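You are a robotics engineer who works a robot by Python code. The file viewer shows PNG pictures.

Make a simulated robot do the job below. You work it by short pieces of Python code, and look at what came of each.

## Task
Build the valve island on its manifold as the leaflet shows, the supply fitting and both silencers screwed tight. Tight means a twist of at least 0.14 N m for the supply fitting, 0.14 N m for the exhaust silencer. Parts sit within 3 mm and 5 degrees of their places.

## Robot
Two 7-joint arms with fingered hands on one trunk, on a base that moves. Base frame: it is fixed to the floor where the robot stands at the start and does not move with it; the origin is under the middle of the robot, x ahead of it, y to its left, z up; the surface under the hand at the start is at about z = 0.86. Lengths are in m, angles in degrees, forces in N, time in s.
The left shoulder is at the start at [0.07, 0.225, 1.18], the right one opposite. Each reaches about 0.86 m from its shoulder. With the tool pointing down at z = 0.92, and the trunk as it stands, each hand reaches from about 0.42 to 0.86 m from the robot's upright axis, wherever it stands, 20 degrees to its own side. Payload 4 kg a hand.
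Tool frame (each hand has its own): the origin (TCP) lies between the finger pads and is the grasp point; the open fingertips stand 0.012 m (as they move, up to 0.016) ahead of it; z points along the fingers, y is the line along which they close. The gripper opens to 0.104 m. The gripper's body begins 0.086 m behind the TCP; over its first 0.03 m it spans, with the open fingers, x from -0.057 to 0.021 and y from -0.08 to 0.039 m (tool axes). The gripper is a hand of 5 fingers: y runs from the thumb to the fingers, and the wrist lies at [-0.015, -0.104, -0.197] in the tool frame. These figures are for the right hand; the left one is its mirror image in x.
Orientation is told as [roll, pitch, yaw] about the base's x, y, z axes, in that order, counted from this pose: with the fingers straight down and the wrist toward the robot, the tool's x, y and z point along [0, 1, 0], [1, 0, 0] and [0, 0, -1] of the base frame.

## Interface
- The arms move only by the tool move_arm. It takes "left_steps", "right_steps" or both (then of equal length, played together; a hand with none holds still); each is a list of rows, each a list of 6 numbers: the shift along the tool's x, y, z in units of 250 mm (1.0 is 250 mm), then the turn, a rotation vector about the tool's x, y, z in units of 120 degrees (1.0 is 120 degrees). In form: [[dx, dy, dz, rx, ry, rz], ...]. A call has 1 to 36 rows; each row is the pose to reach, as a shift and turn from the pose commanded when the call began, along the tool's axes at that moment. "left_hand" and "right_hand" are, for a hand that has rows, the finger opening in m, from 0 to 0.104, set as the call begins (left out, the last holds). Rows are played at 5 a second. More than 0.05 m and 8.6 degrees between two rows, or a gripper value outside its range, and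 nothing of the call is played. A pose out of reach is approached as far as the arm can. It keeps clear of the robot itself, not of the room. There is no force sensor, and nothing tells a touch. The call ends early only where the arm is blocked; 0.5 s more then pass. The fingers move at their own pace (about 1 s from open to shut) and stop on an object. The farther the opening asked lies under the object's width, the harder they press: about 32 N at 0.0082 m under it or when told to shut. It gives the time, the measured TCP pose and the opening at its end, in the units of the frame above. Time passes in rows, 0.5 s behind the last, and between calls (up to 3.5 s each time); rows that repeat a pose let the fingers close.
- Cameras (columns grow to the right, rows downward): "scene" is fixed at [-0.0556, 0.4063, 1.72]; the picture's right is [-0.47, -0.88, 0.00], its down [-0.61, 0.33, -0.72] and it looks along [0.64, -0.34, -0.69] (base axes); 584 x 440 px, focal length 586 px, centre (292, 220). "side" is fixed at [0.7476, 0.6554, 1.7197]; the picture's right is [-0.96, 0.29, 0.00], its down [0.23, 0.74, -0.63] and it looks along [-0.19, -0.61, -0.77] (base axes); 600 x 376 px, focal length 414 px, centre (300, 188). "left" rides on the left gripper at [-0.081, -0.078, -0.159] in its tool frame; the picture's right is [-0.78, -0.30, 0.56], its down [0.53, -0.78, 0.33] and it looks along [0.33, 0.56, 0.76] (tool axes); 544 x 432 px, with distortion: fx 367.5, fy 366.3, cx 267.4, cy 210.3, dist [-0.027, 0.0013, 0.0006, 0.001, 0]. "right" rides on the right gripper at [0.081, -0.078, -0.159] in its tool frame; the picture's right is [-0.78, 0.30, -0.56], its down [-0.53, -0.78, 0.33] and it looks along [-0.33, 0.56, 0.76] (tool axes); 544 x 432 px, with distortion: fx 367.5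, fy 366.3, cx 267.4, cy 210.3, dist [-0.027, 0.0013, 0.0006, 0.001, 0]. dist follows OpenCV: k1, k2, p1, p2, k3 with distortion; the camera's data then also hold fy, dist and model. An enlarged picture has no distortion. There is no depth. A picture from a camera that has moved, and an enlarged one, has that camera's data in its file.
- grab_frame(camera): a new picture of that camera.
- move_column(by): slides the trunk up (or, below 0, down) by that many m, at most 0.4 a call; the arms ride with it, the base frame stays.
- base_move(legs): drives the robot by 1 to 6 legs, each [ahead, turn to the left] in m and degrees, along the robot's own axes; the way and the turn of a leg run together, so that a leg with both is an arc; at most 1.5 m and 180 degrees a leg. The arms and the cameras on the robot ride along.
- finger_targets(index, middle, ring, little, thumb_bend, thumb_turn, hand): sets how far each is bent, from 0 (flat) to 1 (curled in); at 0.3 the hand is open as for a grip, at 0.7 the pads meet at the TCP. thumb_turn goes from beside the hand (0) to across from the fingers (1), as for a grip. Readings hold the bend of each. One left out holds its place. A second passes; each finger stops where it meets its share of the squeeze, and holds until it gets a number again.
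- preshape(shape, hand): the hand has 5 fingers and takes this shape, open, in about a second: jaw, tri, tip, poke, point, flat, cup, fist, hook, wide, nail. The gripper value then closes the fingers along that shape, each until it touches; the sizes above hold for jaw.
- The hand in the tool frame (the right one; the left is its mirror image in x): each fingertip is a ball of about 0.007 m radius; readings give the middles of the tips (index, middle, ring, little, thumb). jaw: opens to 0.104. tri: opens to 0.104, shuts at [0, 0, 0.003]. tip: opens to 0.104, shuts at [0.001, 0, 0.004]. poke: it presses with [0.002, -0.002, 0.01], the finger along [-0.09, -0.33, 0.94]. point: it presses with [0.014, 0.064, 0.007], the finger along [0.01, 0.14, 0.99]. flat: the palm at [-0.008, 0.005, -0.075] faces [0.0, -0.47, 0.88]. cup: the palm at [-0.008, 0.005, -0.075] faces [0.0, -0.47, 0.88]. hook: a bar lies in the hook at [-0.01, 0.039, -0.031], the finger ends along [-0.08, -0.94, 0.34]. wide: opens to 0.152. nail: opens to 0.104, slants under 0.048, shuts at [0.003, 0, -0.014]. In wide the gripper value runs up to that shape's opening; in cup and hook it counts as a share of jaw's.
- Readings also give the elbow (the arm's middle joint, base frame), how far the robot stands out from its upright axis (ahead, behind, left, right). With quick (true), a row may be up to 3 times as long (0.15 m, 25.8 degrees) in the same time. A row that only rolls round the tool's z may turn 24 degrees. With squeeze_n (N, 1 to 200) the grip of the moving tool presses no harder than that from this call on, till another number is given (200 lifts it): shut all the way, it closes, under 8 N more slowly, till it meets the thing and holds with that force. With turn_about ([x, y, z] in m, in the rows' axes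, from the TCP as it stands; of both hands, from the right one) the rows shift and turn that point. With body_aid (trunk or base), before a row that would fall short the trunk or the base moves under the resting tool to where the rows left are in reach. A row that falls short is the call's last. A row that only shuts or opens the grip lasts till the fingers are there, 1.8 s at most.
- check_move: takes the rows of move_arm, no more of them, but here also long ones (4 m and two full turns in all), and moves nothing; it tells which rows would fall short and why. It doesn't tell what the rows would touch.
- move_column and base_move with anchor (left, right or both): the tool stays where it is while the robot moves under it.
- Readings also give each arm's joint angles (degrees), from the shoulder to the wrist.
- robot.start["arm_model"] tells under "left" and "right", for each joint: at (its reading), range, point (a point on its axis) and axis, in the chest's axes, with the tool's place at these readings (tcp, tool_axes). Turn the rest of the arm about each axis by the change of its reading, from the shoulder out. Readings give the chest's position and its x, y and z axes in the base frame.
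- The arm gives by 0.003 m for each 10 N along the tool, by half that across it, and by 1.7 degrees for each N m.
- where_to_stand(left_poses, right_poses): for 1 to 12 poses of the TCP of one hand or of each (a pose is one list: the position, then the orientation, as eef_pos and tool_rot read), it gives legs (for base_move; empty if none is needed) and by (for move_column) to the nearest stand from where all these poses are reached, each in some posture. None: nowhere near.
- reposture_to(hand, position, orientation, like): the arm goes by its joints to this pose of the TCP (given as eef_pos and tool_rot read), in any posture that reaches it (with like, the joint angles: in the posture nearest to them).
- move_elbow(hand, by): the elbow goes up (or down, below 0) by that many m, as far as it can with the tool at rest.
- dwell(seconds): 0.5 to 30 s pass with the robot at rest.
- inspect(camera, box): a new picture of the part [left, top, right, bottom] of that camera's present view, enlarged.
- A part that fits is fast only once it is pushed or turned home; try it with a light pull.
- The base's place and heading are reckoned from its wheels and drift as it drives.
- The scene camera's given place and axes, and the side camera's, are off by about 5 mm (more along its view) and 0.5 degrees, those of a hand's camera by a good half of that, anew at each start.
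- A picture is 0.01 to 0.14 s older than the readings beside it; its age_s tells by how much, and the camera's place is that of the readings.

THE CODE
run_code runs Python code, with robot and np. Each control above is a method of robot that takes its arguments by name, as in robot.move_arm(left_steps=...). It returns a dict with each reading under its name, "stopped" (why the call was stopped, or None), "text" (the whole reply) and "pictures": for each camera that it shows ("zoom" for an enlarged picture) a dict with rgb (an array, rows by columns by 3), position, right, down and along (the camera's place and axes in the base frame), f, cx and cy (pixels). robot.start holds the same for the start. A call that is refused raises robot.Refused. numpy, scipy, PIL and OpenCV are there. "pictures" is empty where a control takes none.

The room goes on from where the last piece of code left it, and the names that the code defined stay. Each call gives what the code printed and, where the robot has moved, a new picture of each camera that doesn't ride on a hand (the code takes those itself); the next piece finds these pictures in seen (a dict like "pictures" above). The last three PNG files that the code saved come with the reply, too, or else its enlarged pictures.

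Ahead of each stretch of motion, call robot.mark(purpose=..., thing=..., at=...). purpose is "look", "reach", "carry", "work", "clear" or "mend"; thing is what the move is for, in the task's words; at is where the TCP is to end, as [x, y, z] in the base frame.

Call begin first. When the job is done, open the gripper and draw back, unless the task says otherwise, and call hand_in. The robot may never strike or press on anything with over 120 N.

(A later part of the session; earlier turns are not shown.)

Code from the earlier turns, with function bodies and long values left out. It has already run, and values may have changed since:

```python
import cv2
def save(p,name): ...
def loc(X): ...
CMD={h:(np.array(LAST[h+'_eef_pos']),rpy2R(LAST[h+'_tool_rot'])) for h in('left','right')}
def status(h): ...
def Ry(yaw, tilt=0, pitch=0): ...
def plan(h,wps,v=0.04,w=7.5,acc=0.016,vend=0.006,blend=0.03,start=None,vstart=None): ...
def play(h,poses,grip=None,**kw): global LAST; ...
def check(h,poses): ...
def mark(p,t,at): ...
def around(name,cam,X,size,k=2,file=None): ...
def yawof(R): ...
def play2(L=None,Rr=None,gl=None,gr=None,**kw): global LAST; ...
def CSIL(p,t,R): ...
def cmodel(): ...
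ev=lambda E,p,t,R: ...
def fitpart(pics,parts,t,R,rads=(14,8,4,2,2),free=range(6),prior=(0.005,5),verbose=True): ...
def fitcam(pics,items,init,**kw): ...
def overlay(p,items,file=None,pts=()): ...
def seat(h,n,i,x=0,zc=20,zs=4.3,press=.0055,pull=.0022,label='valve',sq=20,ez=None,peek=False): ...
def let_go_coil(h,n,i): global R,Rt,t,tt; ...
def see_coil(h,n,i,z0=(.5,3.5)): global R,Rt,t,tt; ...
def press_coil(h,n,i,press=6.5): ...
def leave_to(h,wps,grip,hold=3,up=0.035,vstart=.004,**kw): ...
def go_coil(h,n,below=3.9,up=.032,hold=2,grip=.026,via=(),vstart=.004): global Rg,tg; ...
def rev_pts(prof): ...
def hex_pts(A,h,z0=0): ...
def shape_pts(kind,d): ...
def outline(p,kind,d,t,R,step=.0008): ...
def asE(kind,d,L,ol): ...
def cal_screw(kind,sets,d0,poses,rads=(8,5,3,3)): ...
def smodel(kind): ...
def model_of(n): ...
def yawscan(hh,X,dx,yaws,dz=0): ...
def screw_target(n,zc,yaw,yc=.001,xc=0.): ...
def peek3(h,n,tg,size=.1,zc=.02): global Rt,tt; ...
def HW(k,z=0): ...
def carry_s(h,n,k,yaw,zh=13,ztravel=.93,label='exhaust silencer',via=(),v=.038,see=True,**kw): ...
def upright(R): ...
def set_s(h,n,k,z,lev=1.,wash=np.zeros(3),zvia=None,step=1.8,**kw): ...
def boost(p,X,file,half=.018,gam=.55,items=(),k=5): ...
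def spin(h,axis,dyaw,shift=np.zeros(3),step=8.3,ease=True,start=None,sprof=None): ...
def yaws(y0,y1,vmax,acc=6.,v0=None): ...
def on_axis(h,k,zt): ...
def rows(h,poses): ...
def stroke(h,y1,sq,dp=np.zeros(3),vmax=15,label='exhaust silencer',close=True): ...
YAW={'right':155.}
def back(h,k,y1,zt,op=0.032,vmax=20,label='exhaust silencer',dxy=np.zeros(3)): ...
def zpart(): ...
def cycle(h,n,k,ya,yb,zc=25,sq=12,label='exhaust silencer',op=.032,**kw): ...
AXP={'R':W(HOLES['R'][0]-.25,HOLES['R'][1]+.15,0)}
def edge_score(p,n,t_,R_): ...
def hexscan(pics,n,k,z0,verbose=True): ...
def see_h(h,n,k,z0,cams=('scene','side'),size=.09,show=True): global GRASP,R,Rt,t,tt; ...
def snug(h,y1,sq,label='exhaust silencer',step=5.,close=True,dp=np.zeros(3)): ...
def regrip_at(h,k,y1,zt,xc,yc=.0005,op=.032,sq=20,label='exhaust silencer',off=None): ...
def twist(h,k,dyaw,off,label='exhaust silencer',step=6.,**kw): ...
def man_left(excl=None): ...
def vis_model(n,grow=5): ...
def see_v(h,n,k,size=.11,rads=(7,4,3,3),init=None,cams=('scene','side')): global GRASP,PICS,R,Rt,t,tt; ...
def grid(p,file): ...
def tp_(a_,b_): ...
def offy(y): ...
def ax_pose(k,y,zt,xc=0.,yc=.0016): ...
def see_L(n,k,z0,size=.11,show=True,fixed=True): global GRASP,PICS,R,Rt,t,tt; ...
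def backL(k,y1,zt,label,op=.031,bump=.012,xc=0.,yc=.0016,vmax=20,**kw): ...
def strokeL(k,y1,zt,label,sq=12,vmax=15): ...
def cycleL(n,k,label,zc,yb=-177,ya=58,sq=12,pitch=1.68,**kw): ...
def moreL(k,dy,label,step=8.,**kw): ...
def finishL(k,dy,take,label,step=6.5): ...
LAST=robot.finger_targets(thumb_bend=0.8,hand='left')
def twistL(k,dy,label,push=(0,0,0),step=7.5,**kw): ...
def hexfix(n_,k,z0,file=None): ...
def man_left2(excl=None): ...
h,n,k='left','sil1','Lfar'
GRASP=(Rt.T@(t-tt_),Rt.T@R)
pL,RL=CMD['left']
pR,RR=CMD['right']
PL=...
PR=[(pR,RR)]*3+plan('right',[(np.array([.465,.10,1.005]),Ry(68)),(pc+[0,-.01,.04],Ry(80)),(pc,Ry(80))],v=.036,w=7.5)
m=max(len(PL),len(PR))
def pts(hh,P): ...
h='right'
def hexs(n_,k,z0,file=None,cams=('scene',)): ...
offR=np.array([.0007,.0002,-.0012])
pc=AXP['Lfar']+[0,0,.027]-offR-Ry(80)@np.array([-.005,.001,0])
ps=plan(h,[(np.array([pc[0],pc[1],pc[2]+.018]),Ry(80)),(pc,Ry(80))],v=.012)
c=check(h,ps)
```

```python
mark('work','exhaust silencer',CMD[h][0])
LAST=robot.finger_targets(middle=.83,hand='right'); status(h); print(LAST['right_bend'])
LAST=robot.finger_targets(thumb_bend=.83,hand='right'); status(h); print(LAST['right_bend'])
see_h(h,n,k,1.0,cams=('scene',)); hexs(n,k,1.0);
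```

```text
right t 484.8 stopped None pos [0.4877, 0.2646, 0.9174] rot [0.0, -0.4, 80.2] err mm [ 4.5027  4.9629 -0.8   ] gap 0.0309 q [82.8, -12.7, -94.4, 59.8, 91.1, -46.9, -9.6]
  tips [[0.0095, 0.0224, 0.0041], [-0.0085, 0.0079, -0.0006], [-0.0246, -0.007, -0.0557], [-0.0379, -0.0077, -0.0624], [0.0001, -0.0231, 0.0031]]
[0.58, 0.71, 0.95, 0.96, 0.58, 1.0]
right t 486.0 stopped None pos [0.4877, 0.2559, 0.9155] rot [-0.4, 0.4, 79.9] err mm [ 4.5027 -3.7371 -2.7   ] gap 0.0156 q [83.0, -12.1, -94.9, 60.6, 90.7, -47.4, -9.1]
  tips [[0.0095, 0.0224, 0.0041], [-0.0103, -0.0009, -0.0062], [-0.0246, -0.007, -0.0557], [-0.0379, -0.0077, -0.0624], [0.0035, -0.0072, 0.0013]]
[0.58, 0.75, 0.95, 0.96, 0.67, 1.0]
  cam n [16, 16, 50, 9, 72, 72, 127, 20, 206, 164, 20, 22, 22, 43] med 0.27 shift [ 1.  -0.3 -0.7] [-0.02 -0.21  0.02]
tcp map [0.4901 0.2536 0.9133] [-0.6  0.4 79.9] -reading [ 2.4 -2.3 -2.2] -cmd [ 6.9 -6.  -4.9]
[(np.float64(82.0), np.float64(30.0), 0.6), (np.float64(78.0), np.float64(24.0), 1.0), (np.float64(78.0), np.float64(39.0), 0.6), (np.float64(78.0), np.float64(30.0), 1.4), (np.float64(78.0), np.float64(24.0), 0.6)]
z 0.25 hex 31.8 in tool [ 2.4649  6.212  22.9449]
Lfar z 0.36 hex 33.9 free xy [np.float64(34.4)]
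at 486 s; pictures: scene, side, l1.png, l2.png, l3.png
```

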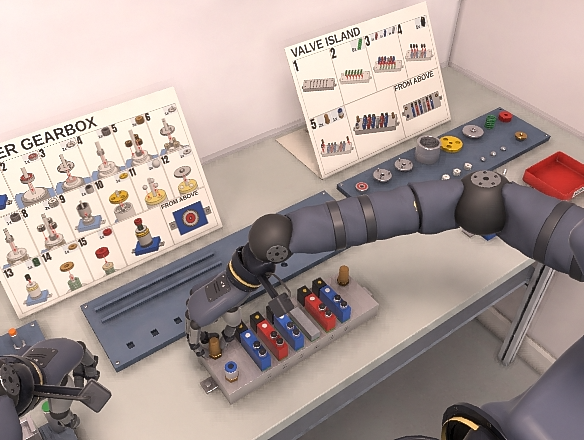

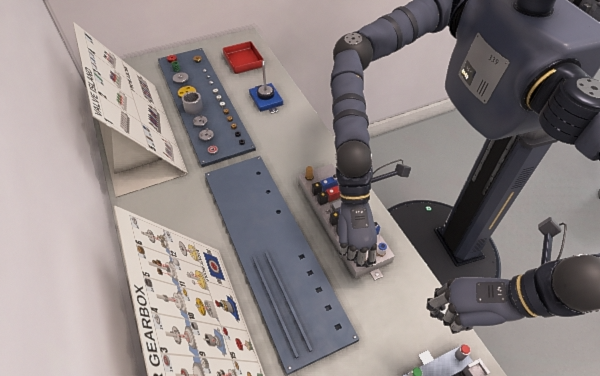

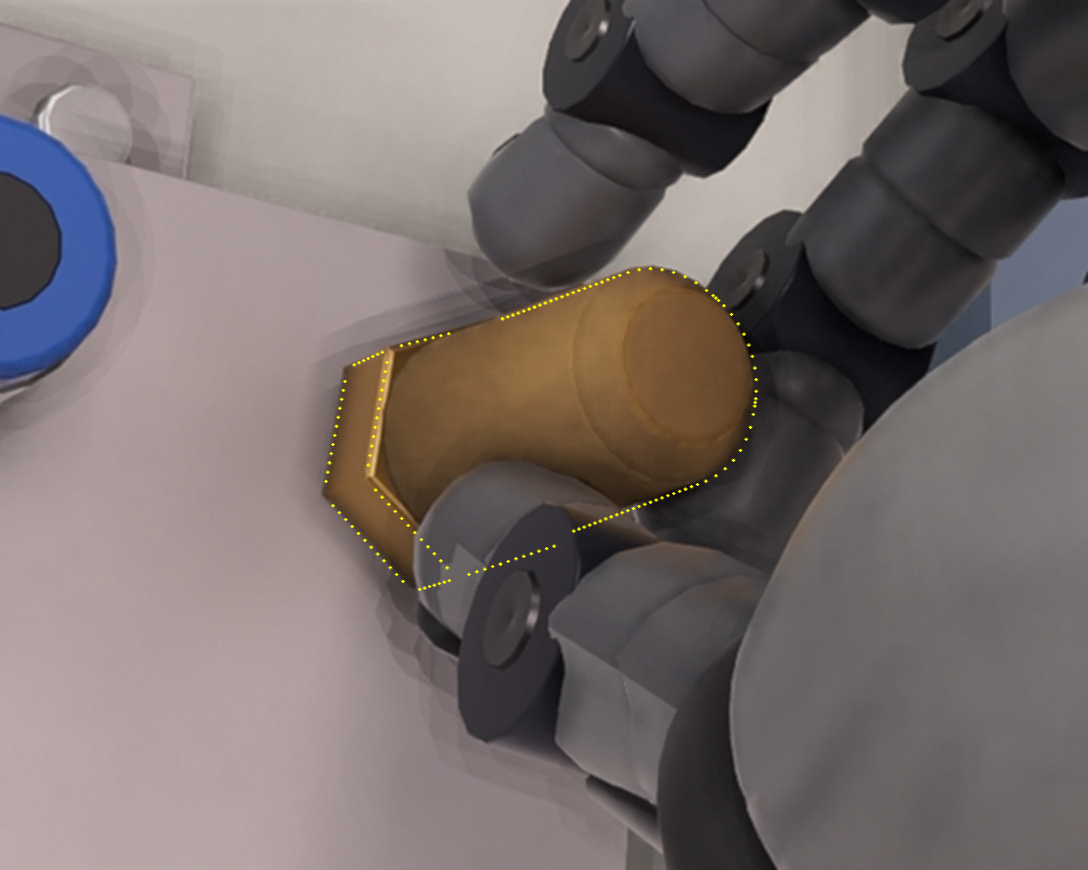

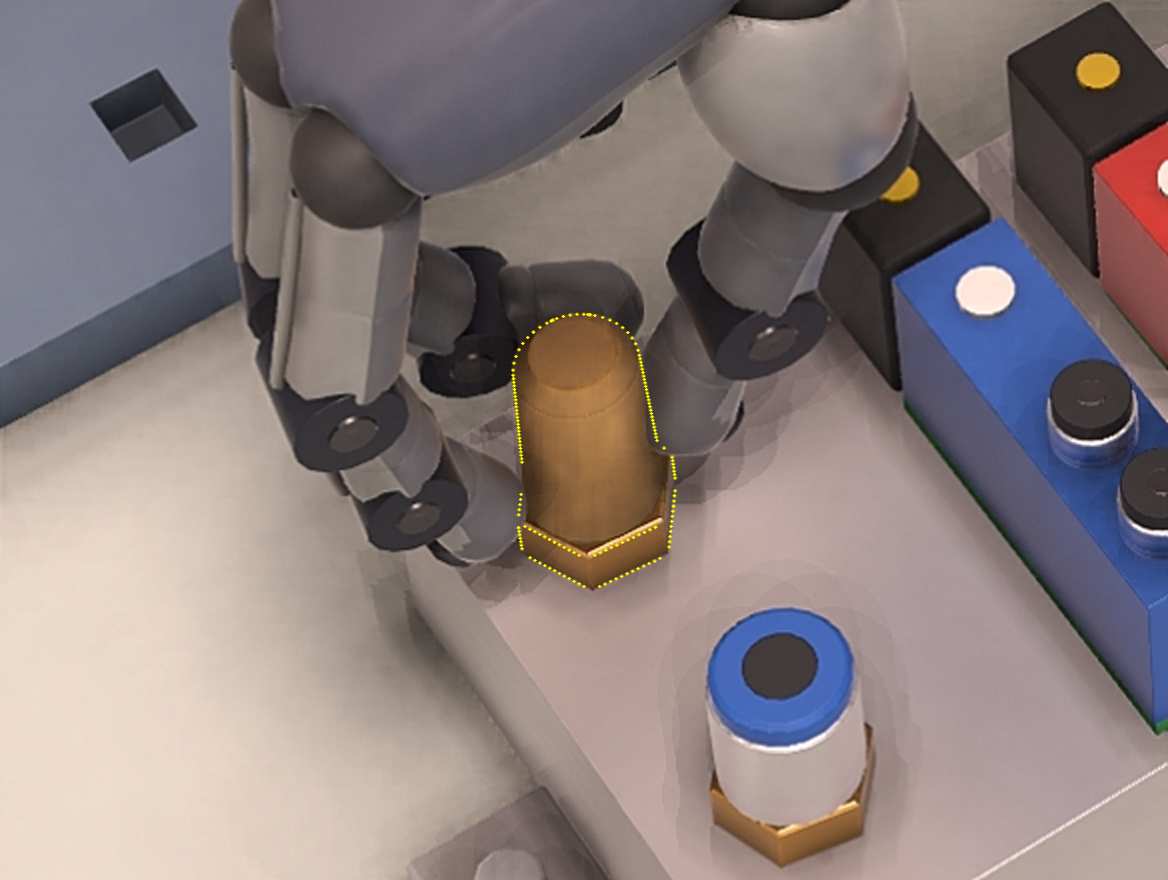

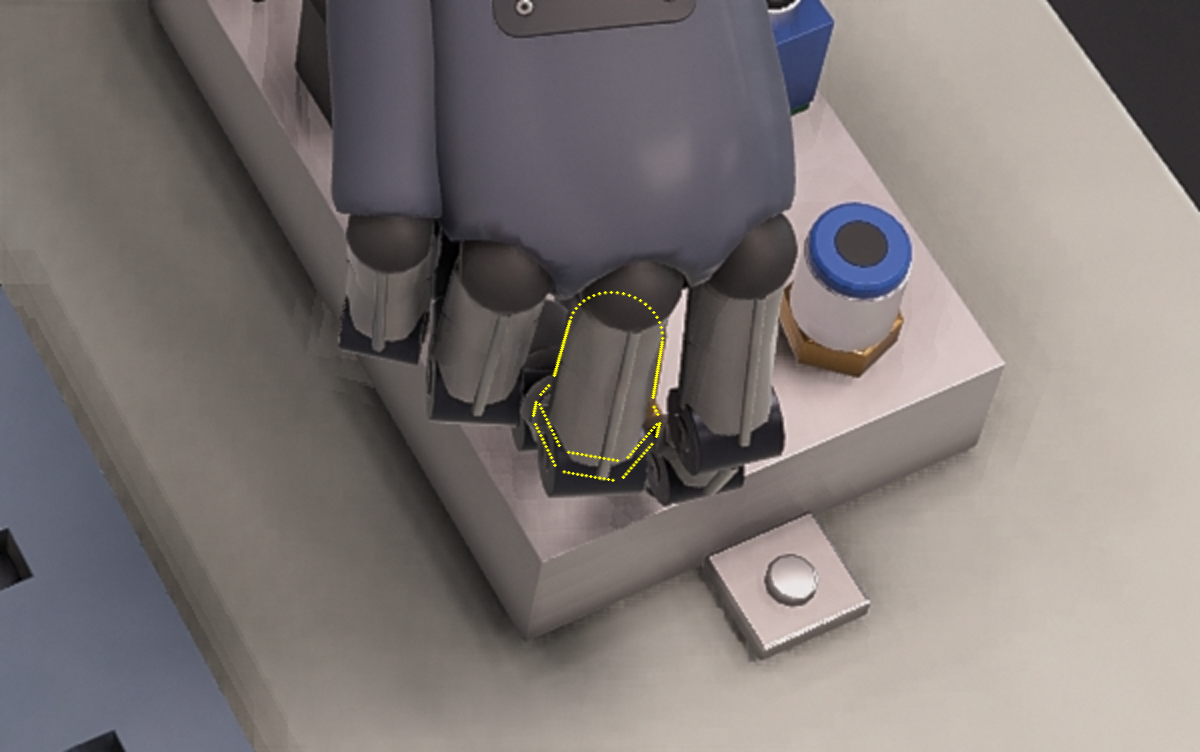

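```python
offR=np.array([.0016,.0001,-.0017])
pc=AXP['Lfar']+[0,0,.027]-offR-Ry(80)@np.array([-.0056,.001,0]); p0=CMD[h][0]
mark('mend','exhaust silencer',pc); play(h,[(p0,Ry(80)),(p0,Ry(80)),((p0+pc)/2,Ry(80)),(pc,Ry(80))],.038); status(h); print(LAST['right_bend'])
see_h(h,n,k,1.0,cams=('scene',),show=False)
g=GRASP[0]*1000
if abs(g[0]+5.6)<1.6 and abs(g[1]-1)<2 and LAST['right_finger_gap']>.033:
    mark('work','exhaust silencer',pc)
    LAST=robot.finger_targets(middle=.665,thumb_bend=.665,hand='right'); status(h); print(LAST['right_bend'])
    see_h(h,n,k,1.0,cams=('scene',))
```

```text
right t 488.0 stopped None pos [0.4816, 0.2611, 0.9193] rot [0.0, 0.2, 80.2] err mm [-0.1064  1.2587  0.6   ] gap 0.0376 q [83.1, -12.3, -94.7, 61.2, 90.7, -47.3, -8.3]
  tips [[0.0088, 0.0254, 0.0038], [-0.0084, 0.0254, 0.0037], [-0.0246, -0.007, -0.0557], [-0.0379, -0.0077, -0.0624], [0.0004, -0.027, 0.0028]]
[0.55, 0.55, 0.95, 0.96, 0.56, 1.0]
  cam n [24, 24, 49, 10, 74, 74, 120, 20, 208, 165, 20, 10, 10] med 0.31 shift [ 0.1 -0.4 -0.9] [ 0.02 -0.19 -0.05]
tcp map [0.4834 0.2586 0.9166] [-0.2  0.1 80.1] -reading [ 1.8 -2.5 -2.7] -cmd [ 1.7 -1.3 -2.1]
[(np.float64(103.0), np.float64(30.0), 0.6), (np.float64(102.0), np.float64(30.0), 1.4), (np.float64(99.0), np.float64(33.0), 0.6), (np.float64(98.0), np.float64(33.0), 1.4), (np.float64(93.0), np.float64(30.0), 1.0)]
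z 0.34 hex 32.0 in tool [-5.2053  2.3817 26.2427]
right t 489.2 stopped None pos [0.4824, 0.262, 0.9196] rot [0.0, 0.1, 80.2] err mm [0.6936 2.1587 0.9   ] gap 0.0262 q [83.1, -12.4, -94.7, 61.0, 90.7, -47.2, -8.4]
  tips [[0.0088, 0.0254, 0.0038], [-0.0114, 0.0125, 0.0035], [-0.0246, -0.007, -0.0557], [-0.0379, -0.0077, -0.0624], [0.0007, -0.0141, 0.0033]]
[0.55, 0.66, 0.95, 0.96, 0.65, 1.0]
  cam n [23, 23, 49, 10, 73, 73, 125, 20, 208, 167, 20, 8, 8] med 0.35 shift [-0.2  0.4 -0.9] [ 0.02 -0.21 -0.06]
tcp map [0.484  0.2601 0.9167] [-0.2  0.  80.1] -reading [ 1.6 -1.9 -2.9] -cmd [ 2.3  0.3 -2. ]
[(np.float64(84.0), np.float64(33.0), 1.4), (np.float64(83.0), np.float64(30.0), 1.4), (np.float64(78.0), np.float64(30.0), 0.6), (np.float64(77.0), np.float64(33.0), 0.6), (np.float64(77.0), np.float64(27.0), 1.0)]
z 0.19 hex 32.3 in tool [-4.8866  0.6871 26.4835]
at 489 s; pictures: scene, side, l1.png, l2.png, l3.png
```

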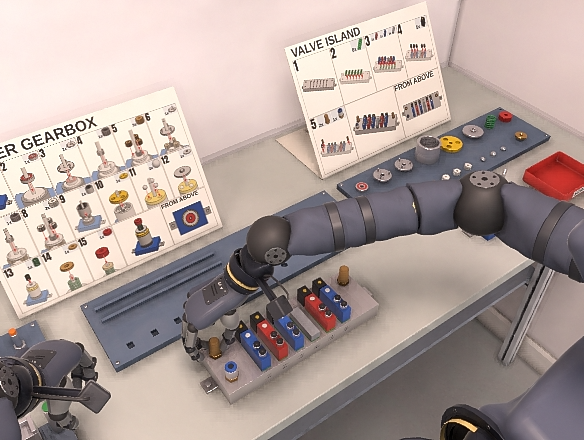

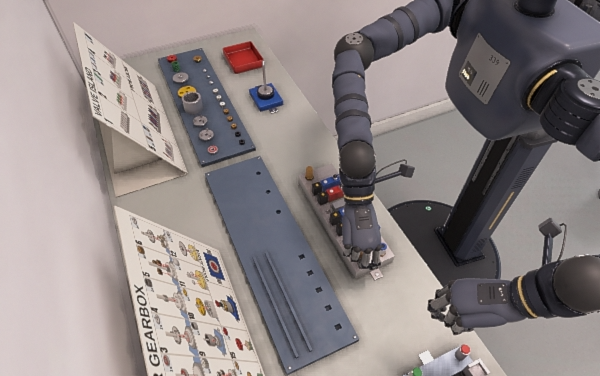

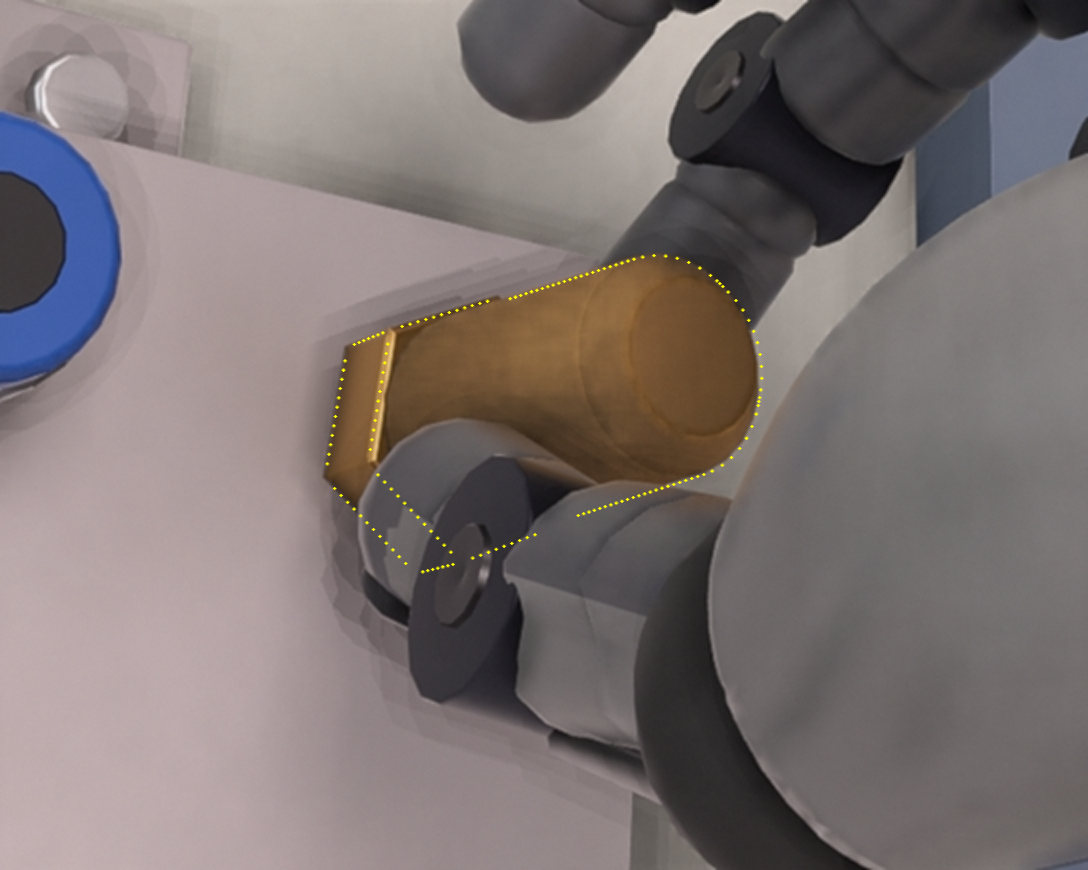

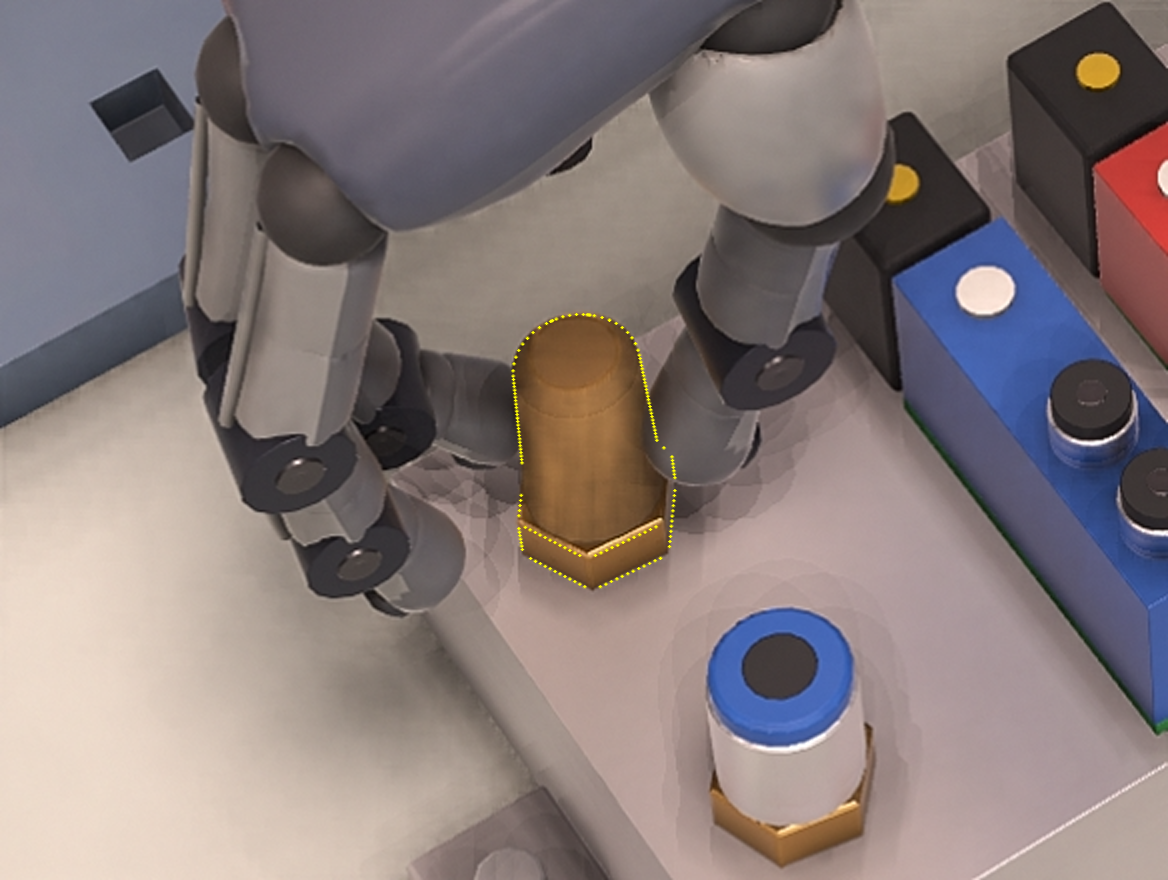

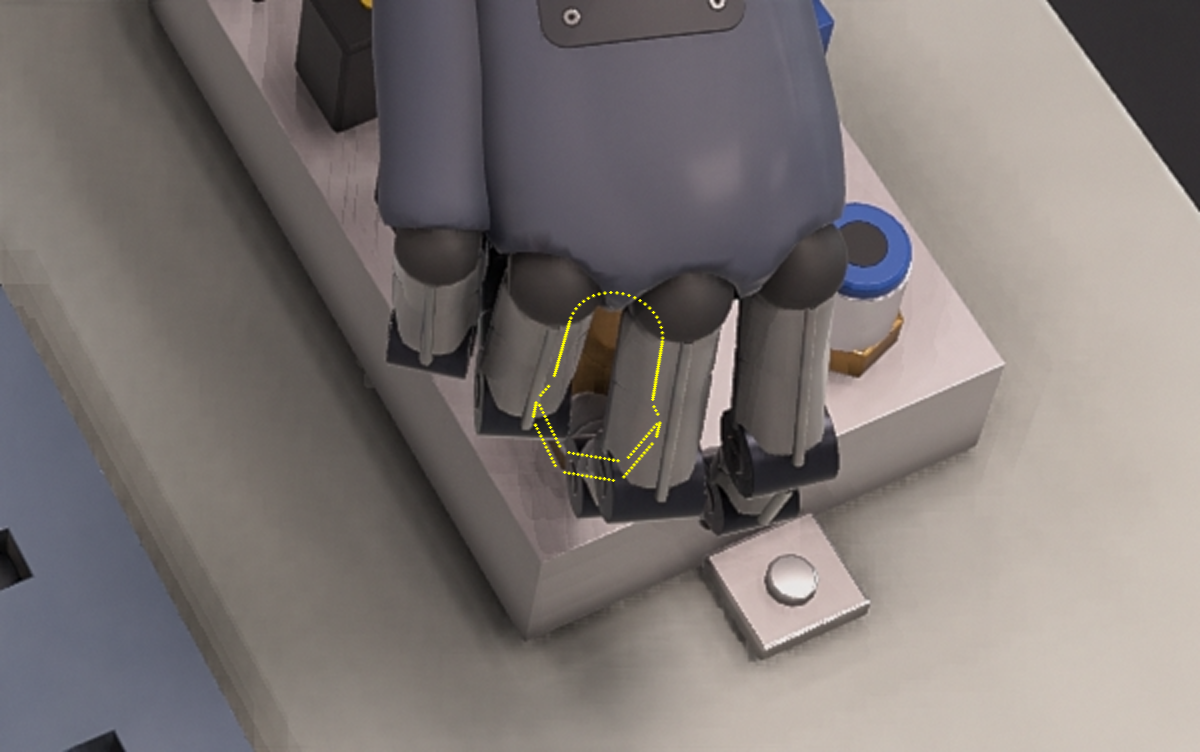

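```python
LAST=robot.finger_targets(middle=.83,thumb_bend=.685,hand='right'); status(h); print(LAST['right_bend'])
see_h(h,n,k,1.0,cams=('scene',)); hexs(n,k,1.0);
```

```text
right t 490.3 stopped None pos [0.4801, 0.2622, 0.9185] rot [0.0, 0.2, 80.2] err mm [-1.6064  2.3587 -0.2   ] gap 0.0249 q [83.1, -12.5, -94.7, 60.9, 90.7, -47.3, -8.5]
  tips [[0.0088, 0.0254, 0.0038], [-0.0134, 0.011, 0.0033], [-0.0246, -0.007, -0.0557], [-0.0379, -0.0077, -0.0624], [0.0008, -0.0129, 0.0033]]
[0.55, 0.67, 0.95, 0.96, 0.67, 1.0]
  cam n [26, 26, 51, 10, 74, 74, 124, 20, 208, 166, 20, 8, 8] med 0.32 shift [ 1.5 -0.1  0.2] [ 0.04 -0.19 -0.04]
tcp map [0.4833 0.26   0.9164] [-0.2  0.1 80.2] -reading [ 3.2 -2.2 -2.1] -cmd [ 1.6  0.2 -2.3]
[(np.float64(82.0), np.float64(33.0), 1.4), (np.float64(81.0), np.float64(30.0), 1.4), (np.float64(74.0), np.float64(30.0), 0.6), (np.float64(73.0), np.float64(27.0), 1.0), (np.float64(73.0), np.float64(33.0), 0.6)]
z 0.22 hex 32.1 in tool [-5.5629  0.9926 26.194 ]
Lfar z 0.52 hex 32.1 free xy [np.float64(32.2)]
at 490 s; pictures: scene, side, l1.png, l2.png, l3.png
```

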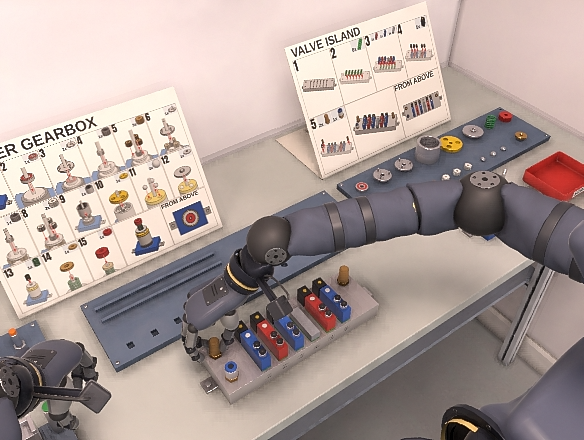

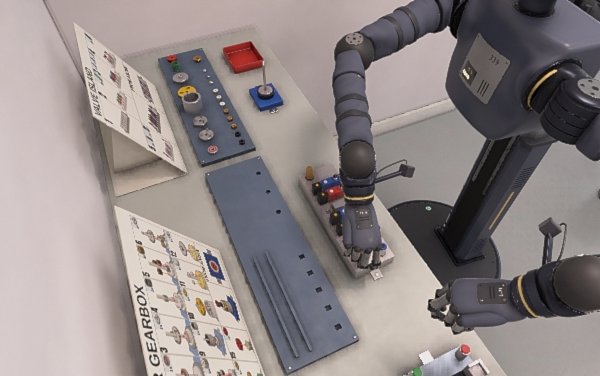

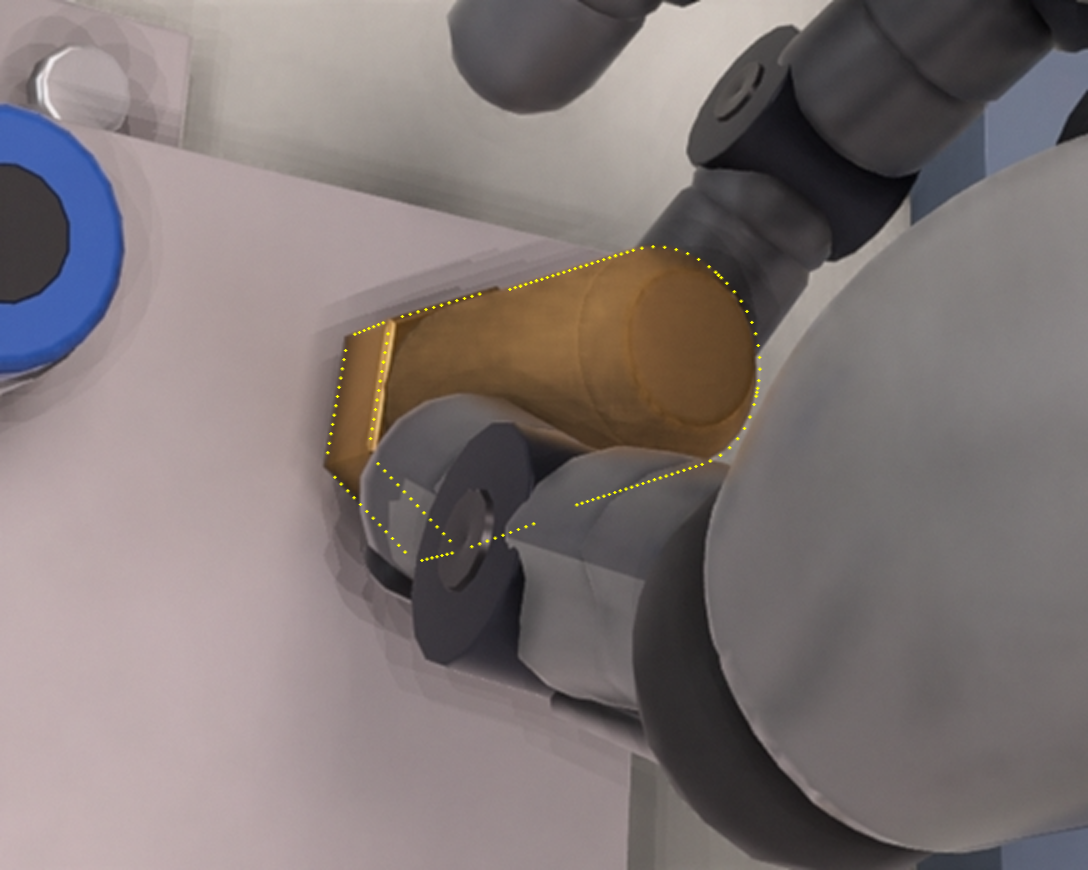

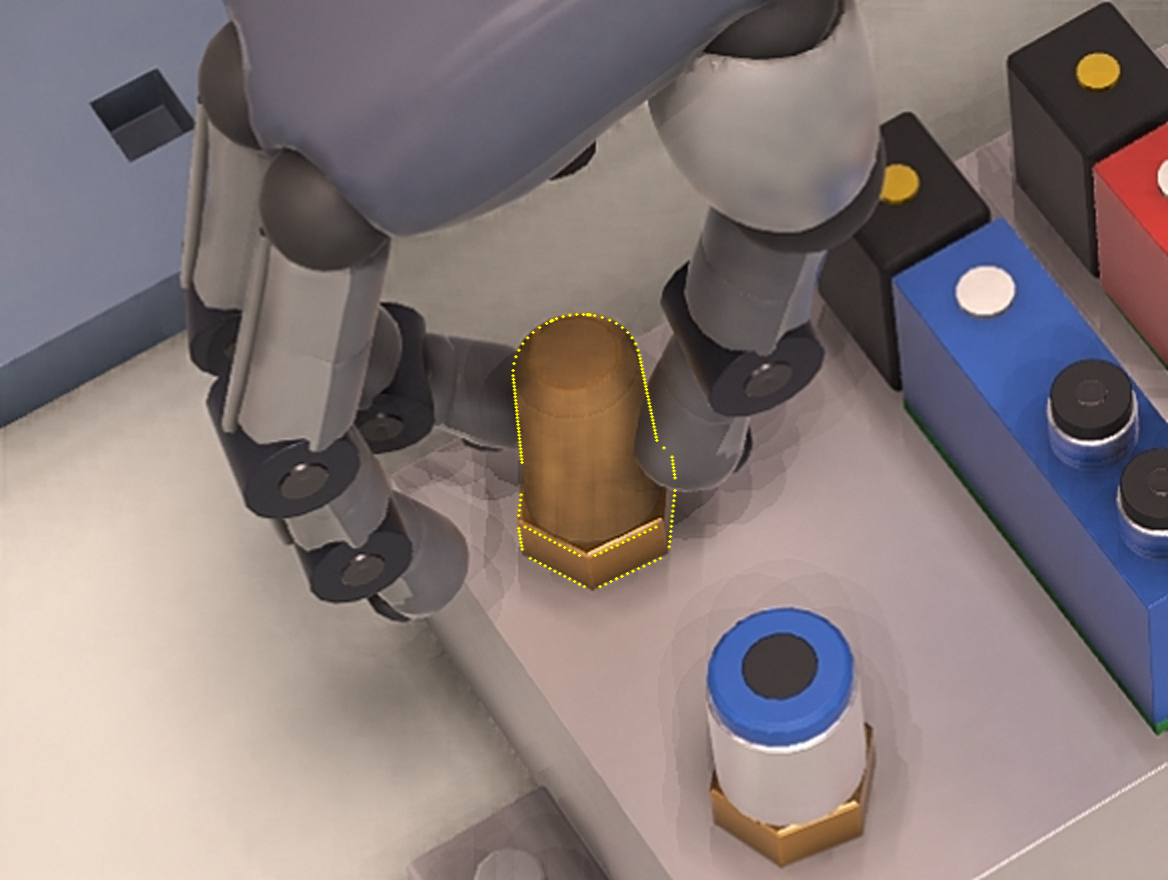

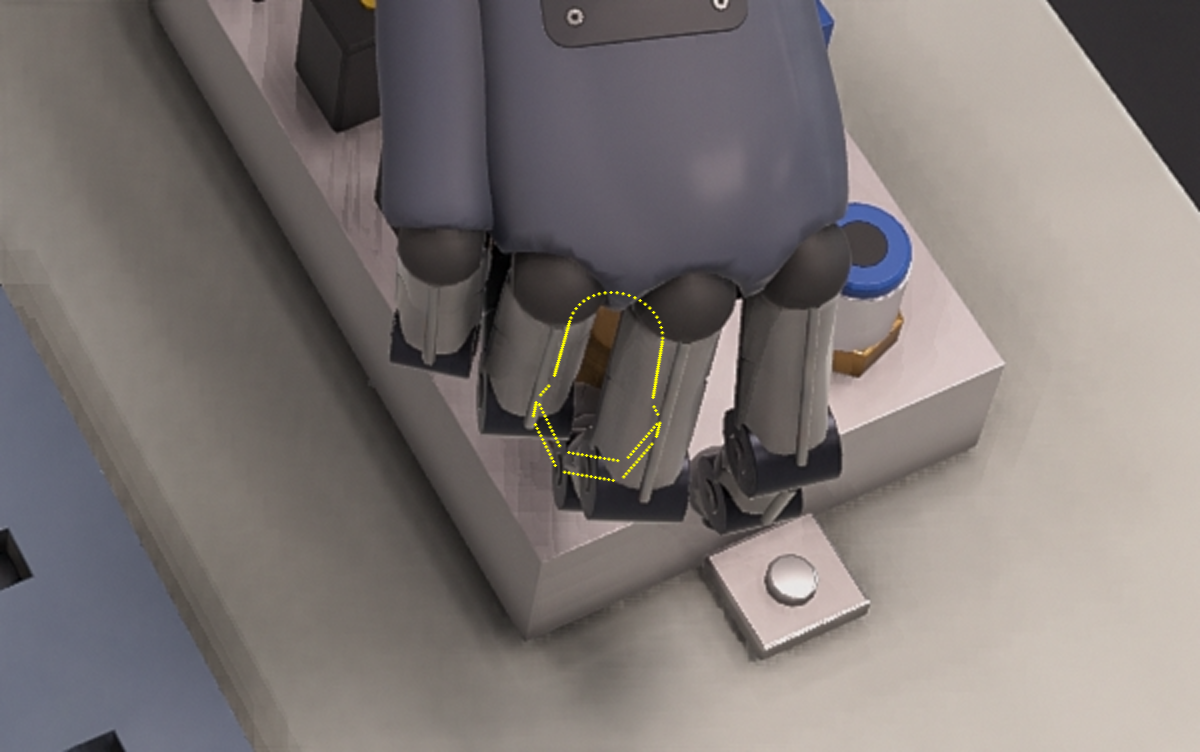

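```python
offR=np.array([.0018,.0001,-.002])
LAST=robot.finger_targets(thumb_bend=.83,hand='right'); status(h); print(LAST['right_bend'])
tips=np.array(LAST['right_fingertips'])
if tips[1,1]-tips[4,1]>.017:
    twist(h,k,-24,offR,step=8.)
see_h(h,n,k,1.0,cams=('scene',)); hexs(n,k,1.0);
```

```text
right t 491.2 stopped None pos [0.4801, 0.2607, 0.9181] rot [0.0, 0.2, 80.3] err mm [-1.6064  0.8587 -0.6   ] gap 0.0223 q [83.1, -12.4, -94.7, 61.1, 90.8, -47.4, -8.6]
  tips [[0.0088, 0.0254, 0.0038], [-0.0128, 0.012, 0.0024], [-0.0246, -0.007, -0.0557], [-0.0379, -0.0077, -0.0624], [0.0014, -0.0092, 0.003]]
[0.55, 0.67, 0.95, 0.96, 0.68, 1.0]
right t 492.2 stopped None pos [0.4835, 0.2616, 0.9189] rot [0.1, -0.2, 56.3] err mm [ 1.3241 -0.4747  0.2   ] gap 0.0236 q [81.9, -12.2, -93.6, 69.2, 64.2, -52.8, 32.9]
  tips [[0.0088, 0.0254, 0.0038], [-0.0129, 0.0113, 0.0032], [-0.0246, -0.007, -0.0557], [-0.0379, -0.0077, -0.0624], [-0.0004, -0.0112, 0.0025]]
[0.55, 0.67, 0.95, 0.96, 0.67, 1.0]
  cam n [21, 21, 47, 9, 58, 58, 45, 74, 151, 20] med 0.25 shift [-1.5  0.3  0.1] [-0.22 -0.14 -0.12]
tcp map [0.4841 0.2597 0.9167] [-0.1 -0.1 56.2] -reading [ 0.6 -1.9 -2.2] -cmd [ 2.  -2.3 -2. ]
[(np.float64(83.0), np.float64(30.0), 1.4), (np.float64(82.0), np.float64(33.0), 0.6), (np.float64(80.0), np.float64(30.0), 0.6), (np.float64(74.0), np.float64(18.0), 0.6), (np.float64(73.0), np.float64(24.0), 0.6)]
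z 0.21 hex 31.0 in tool [-3.8535  2.8424 26.5128]
Lfar z 0.46 hex 30.3 free xy [np.float64(32.1)]
at 492 s; pictures: scene, side, l1.png, l2.png, l3.png
```

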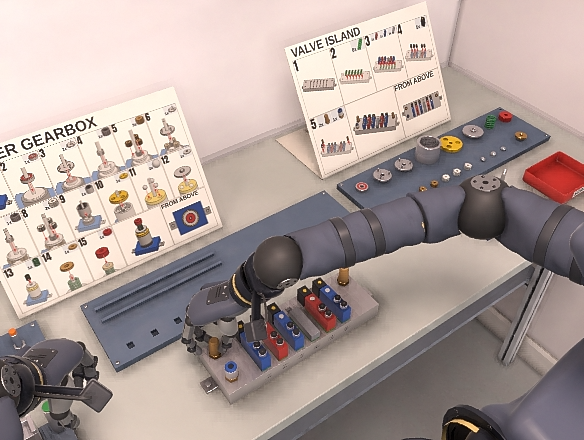

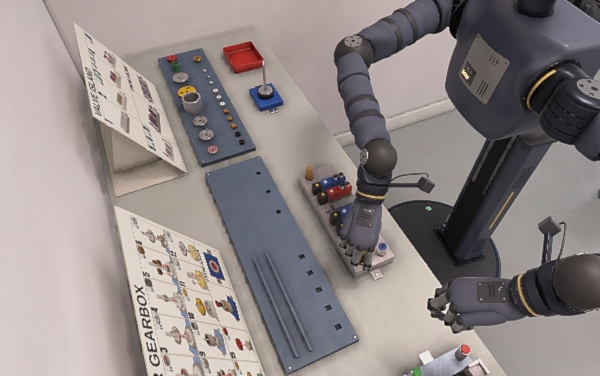

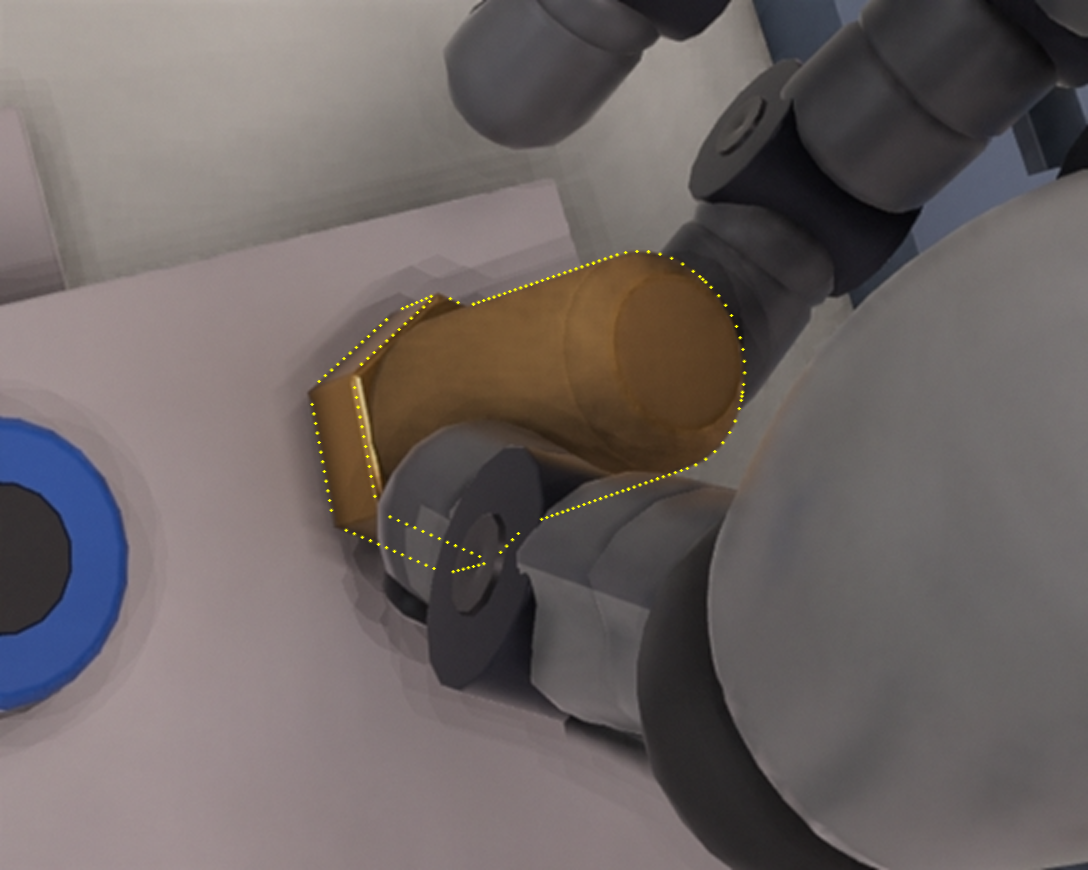

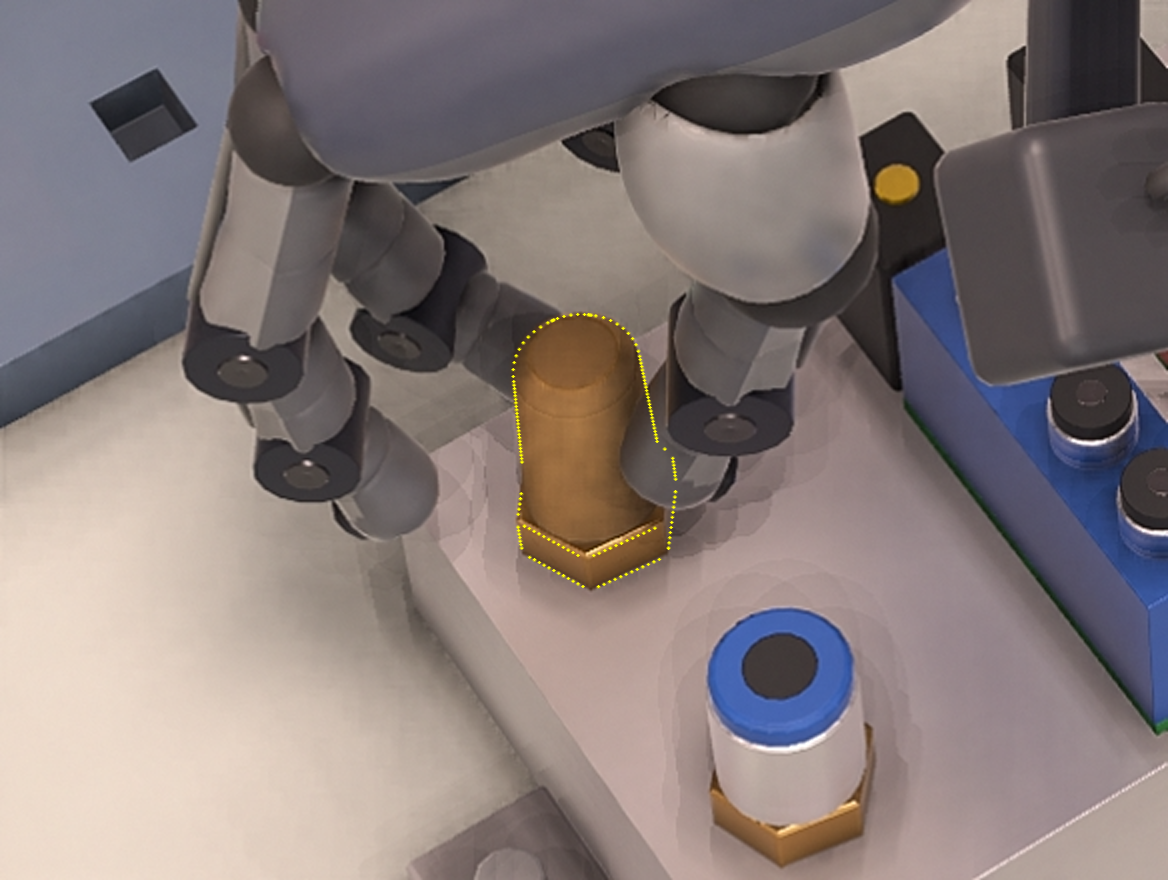

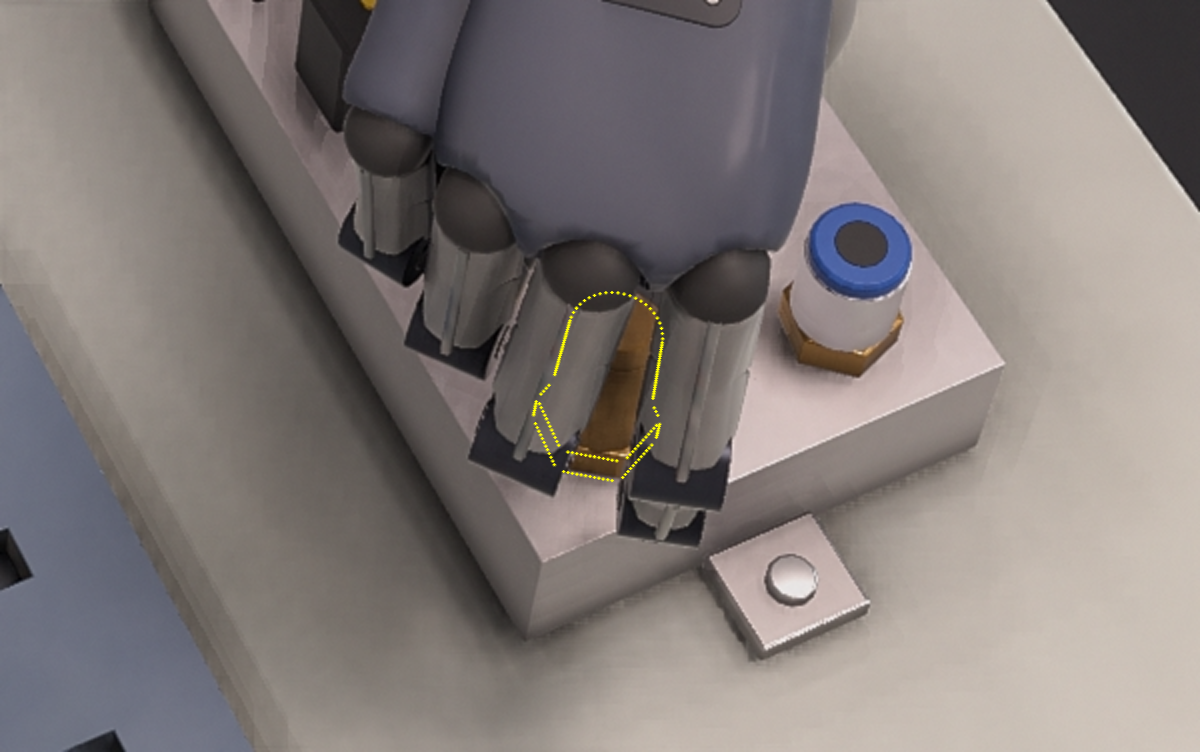

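```python
ps=spin(h,AXP[k]-offR,-18,shift=Ry(47)@np.array([.0035,0,0]),step=6.,ease=False); c=check(h,ps); assert c.startswith('every row'),c
mark('work','exhaust silencer',ps[-1][0]); play(h,ps); YAW[h]=38; status(h); print(LAST['right_bend'])
see_h(h,n,k,1.0,cams=('scene',)); hexs(n,k,1.0);
```

```text
right t 493.2 stopped None pos [0.4826, 0.2633, 0.9198] rot [-0.1, -0.1, 38.0] err mm [ 2.0519 -2.604   1.1   ] gap 0.0258 q [79.8, -15.4, -92.2, 70.0, 50.6, -63.8, 55.6]
  tips [[0.0088, 0.0254, 0.0038], [-0.0129, 0.0113, 0.0032], [-0.0246, -0.007, -0.0557], [-0.0379, -0.0077, -0.0624], [-0.0044, -0.0123, 0.0028]]
[0.55, 0.67, 0.95, 0.96, 0.67, 1.0]
  cam n [14, 14, 46, 14, 46, 46, 10, 68, 146, 20] med 0.23 shift [ 0.1  0.6 -1.3] [-0.1   0.11  0.06]
tcp map [0.4844 0.2618 0.9163] [-0.1  0.  38.1] -reading [ 1.8 -1.5 -3.5] -cmd [ 3.9 -4.1 -2.4]
[(np.float64(91.0), np.float64(33.0), 1.4), (np.float64(91.0), np.float64(30.0), 1.4), (np.float64(90.0), np.float64(36.0), 0.6), (np.float64(88.0), np.float64(36.0), 1.0), (np.float64(87.0), np.float64(30.0), 1.0)]
z 0.16 hex 32.3 in tool [-4.221   2.4682 26.1072]
Lfar z 0.39 hex 31.8 free xy [np.float64(32.5)]
at 493 s; pictures: scene, side, l1.png, l2.png, l3.png
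```

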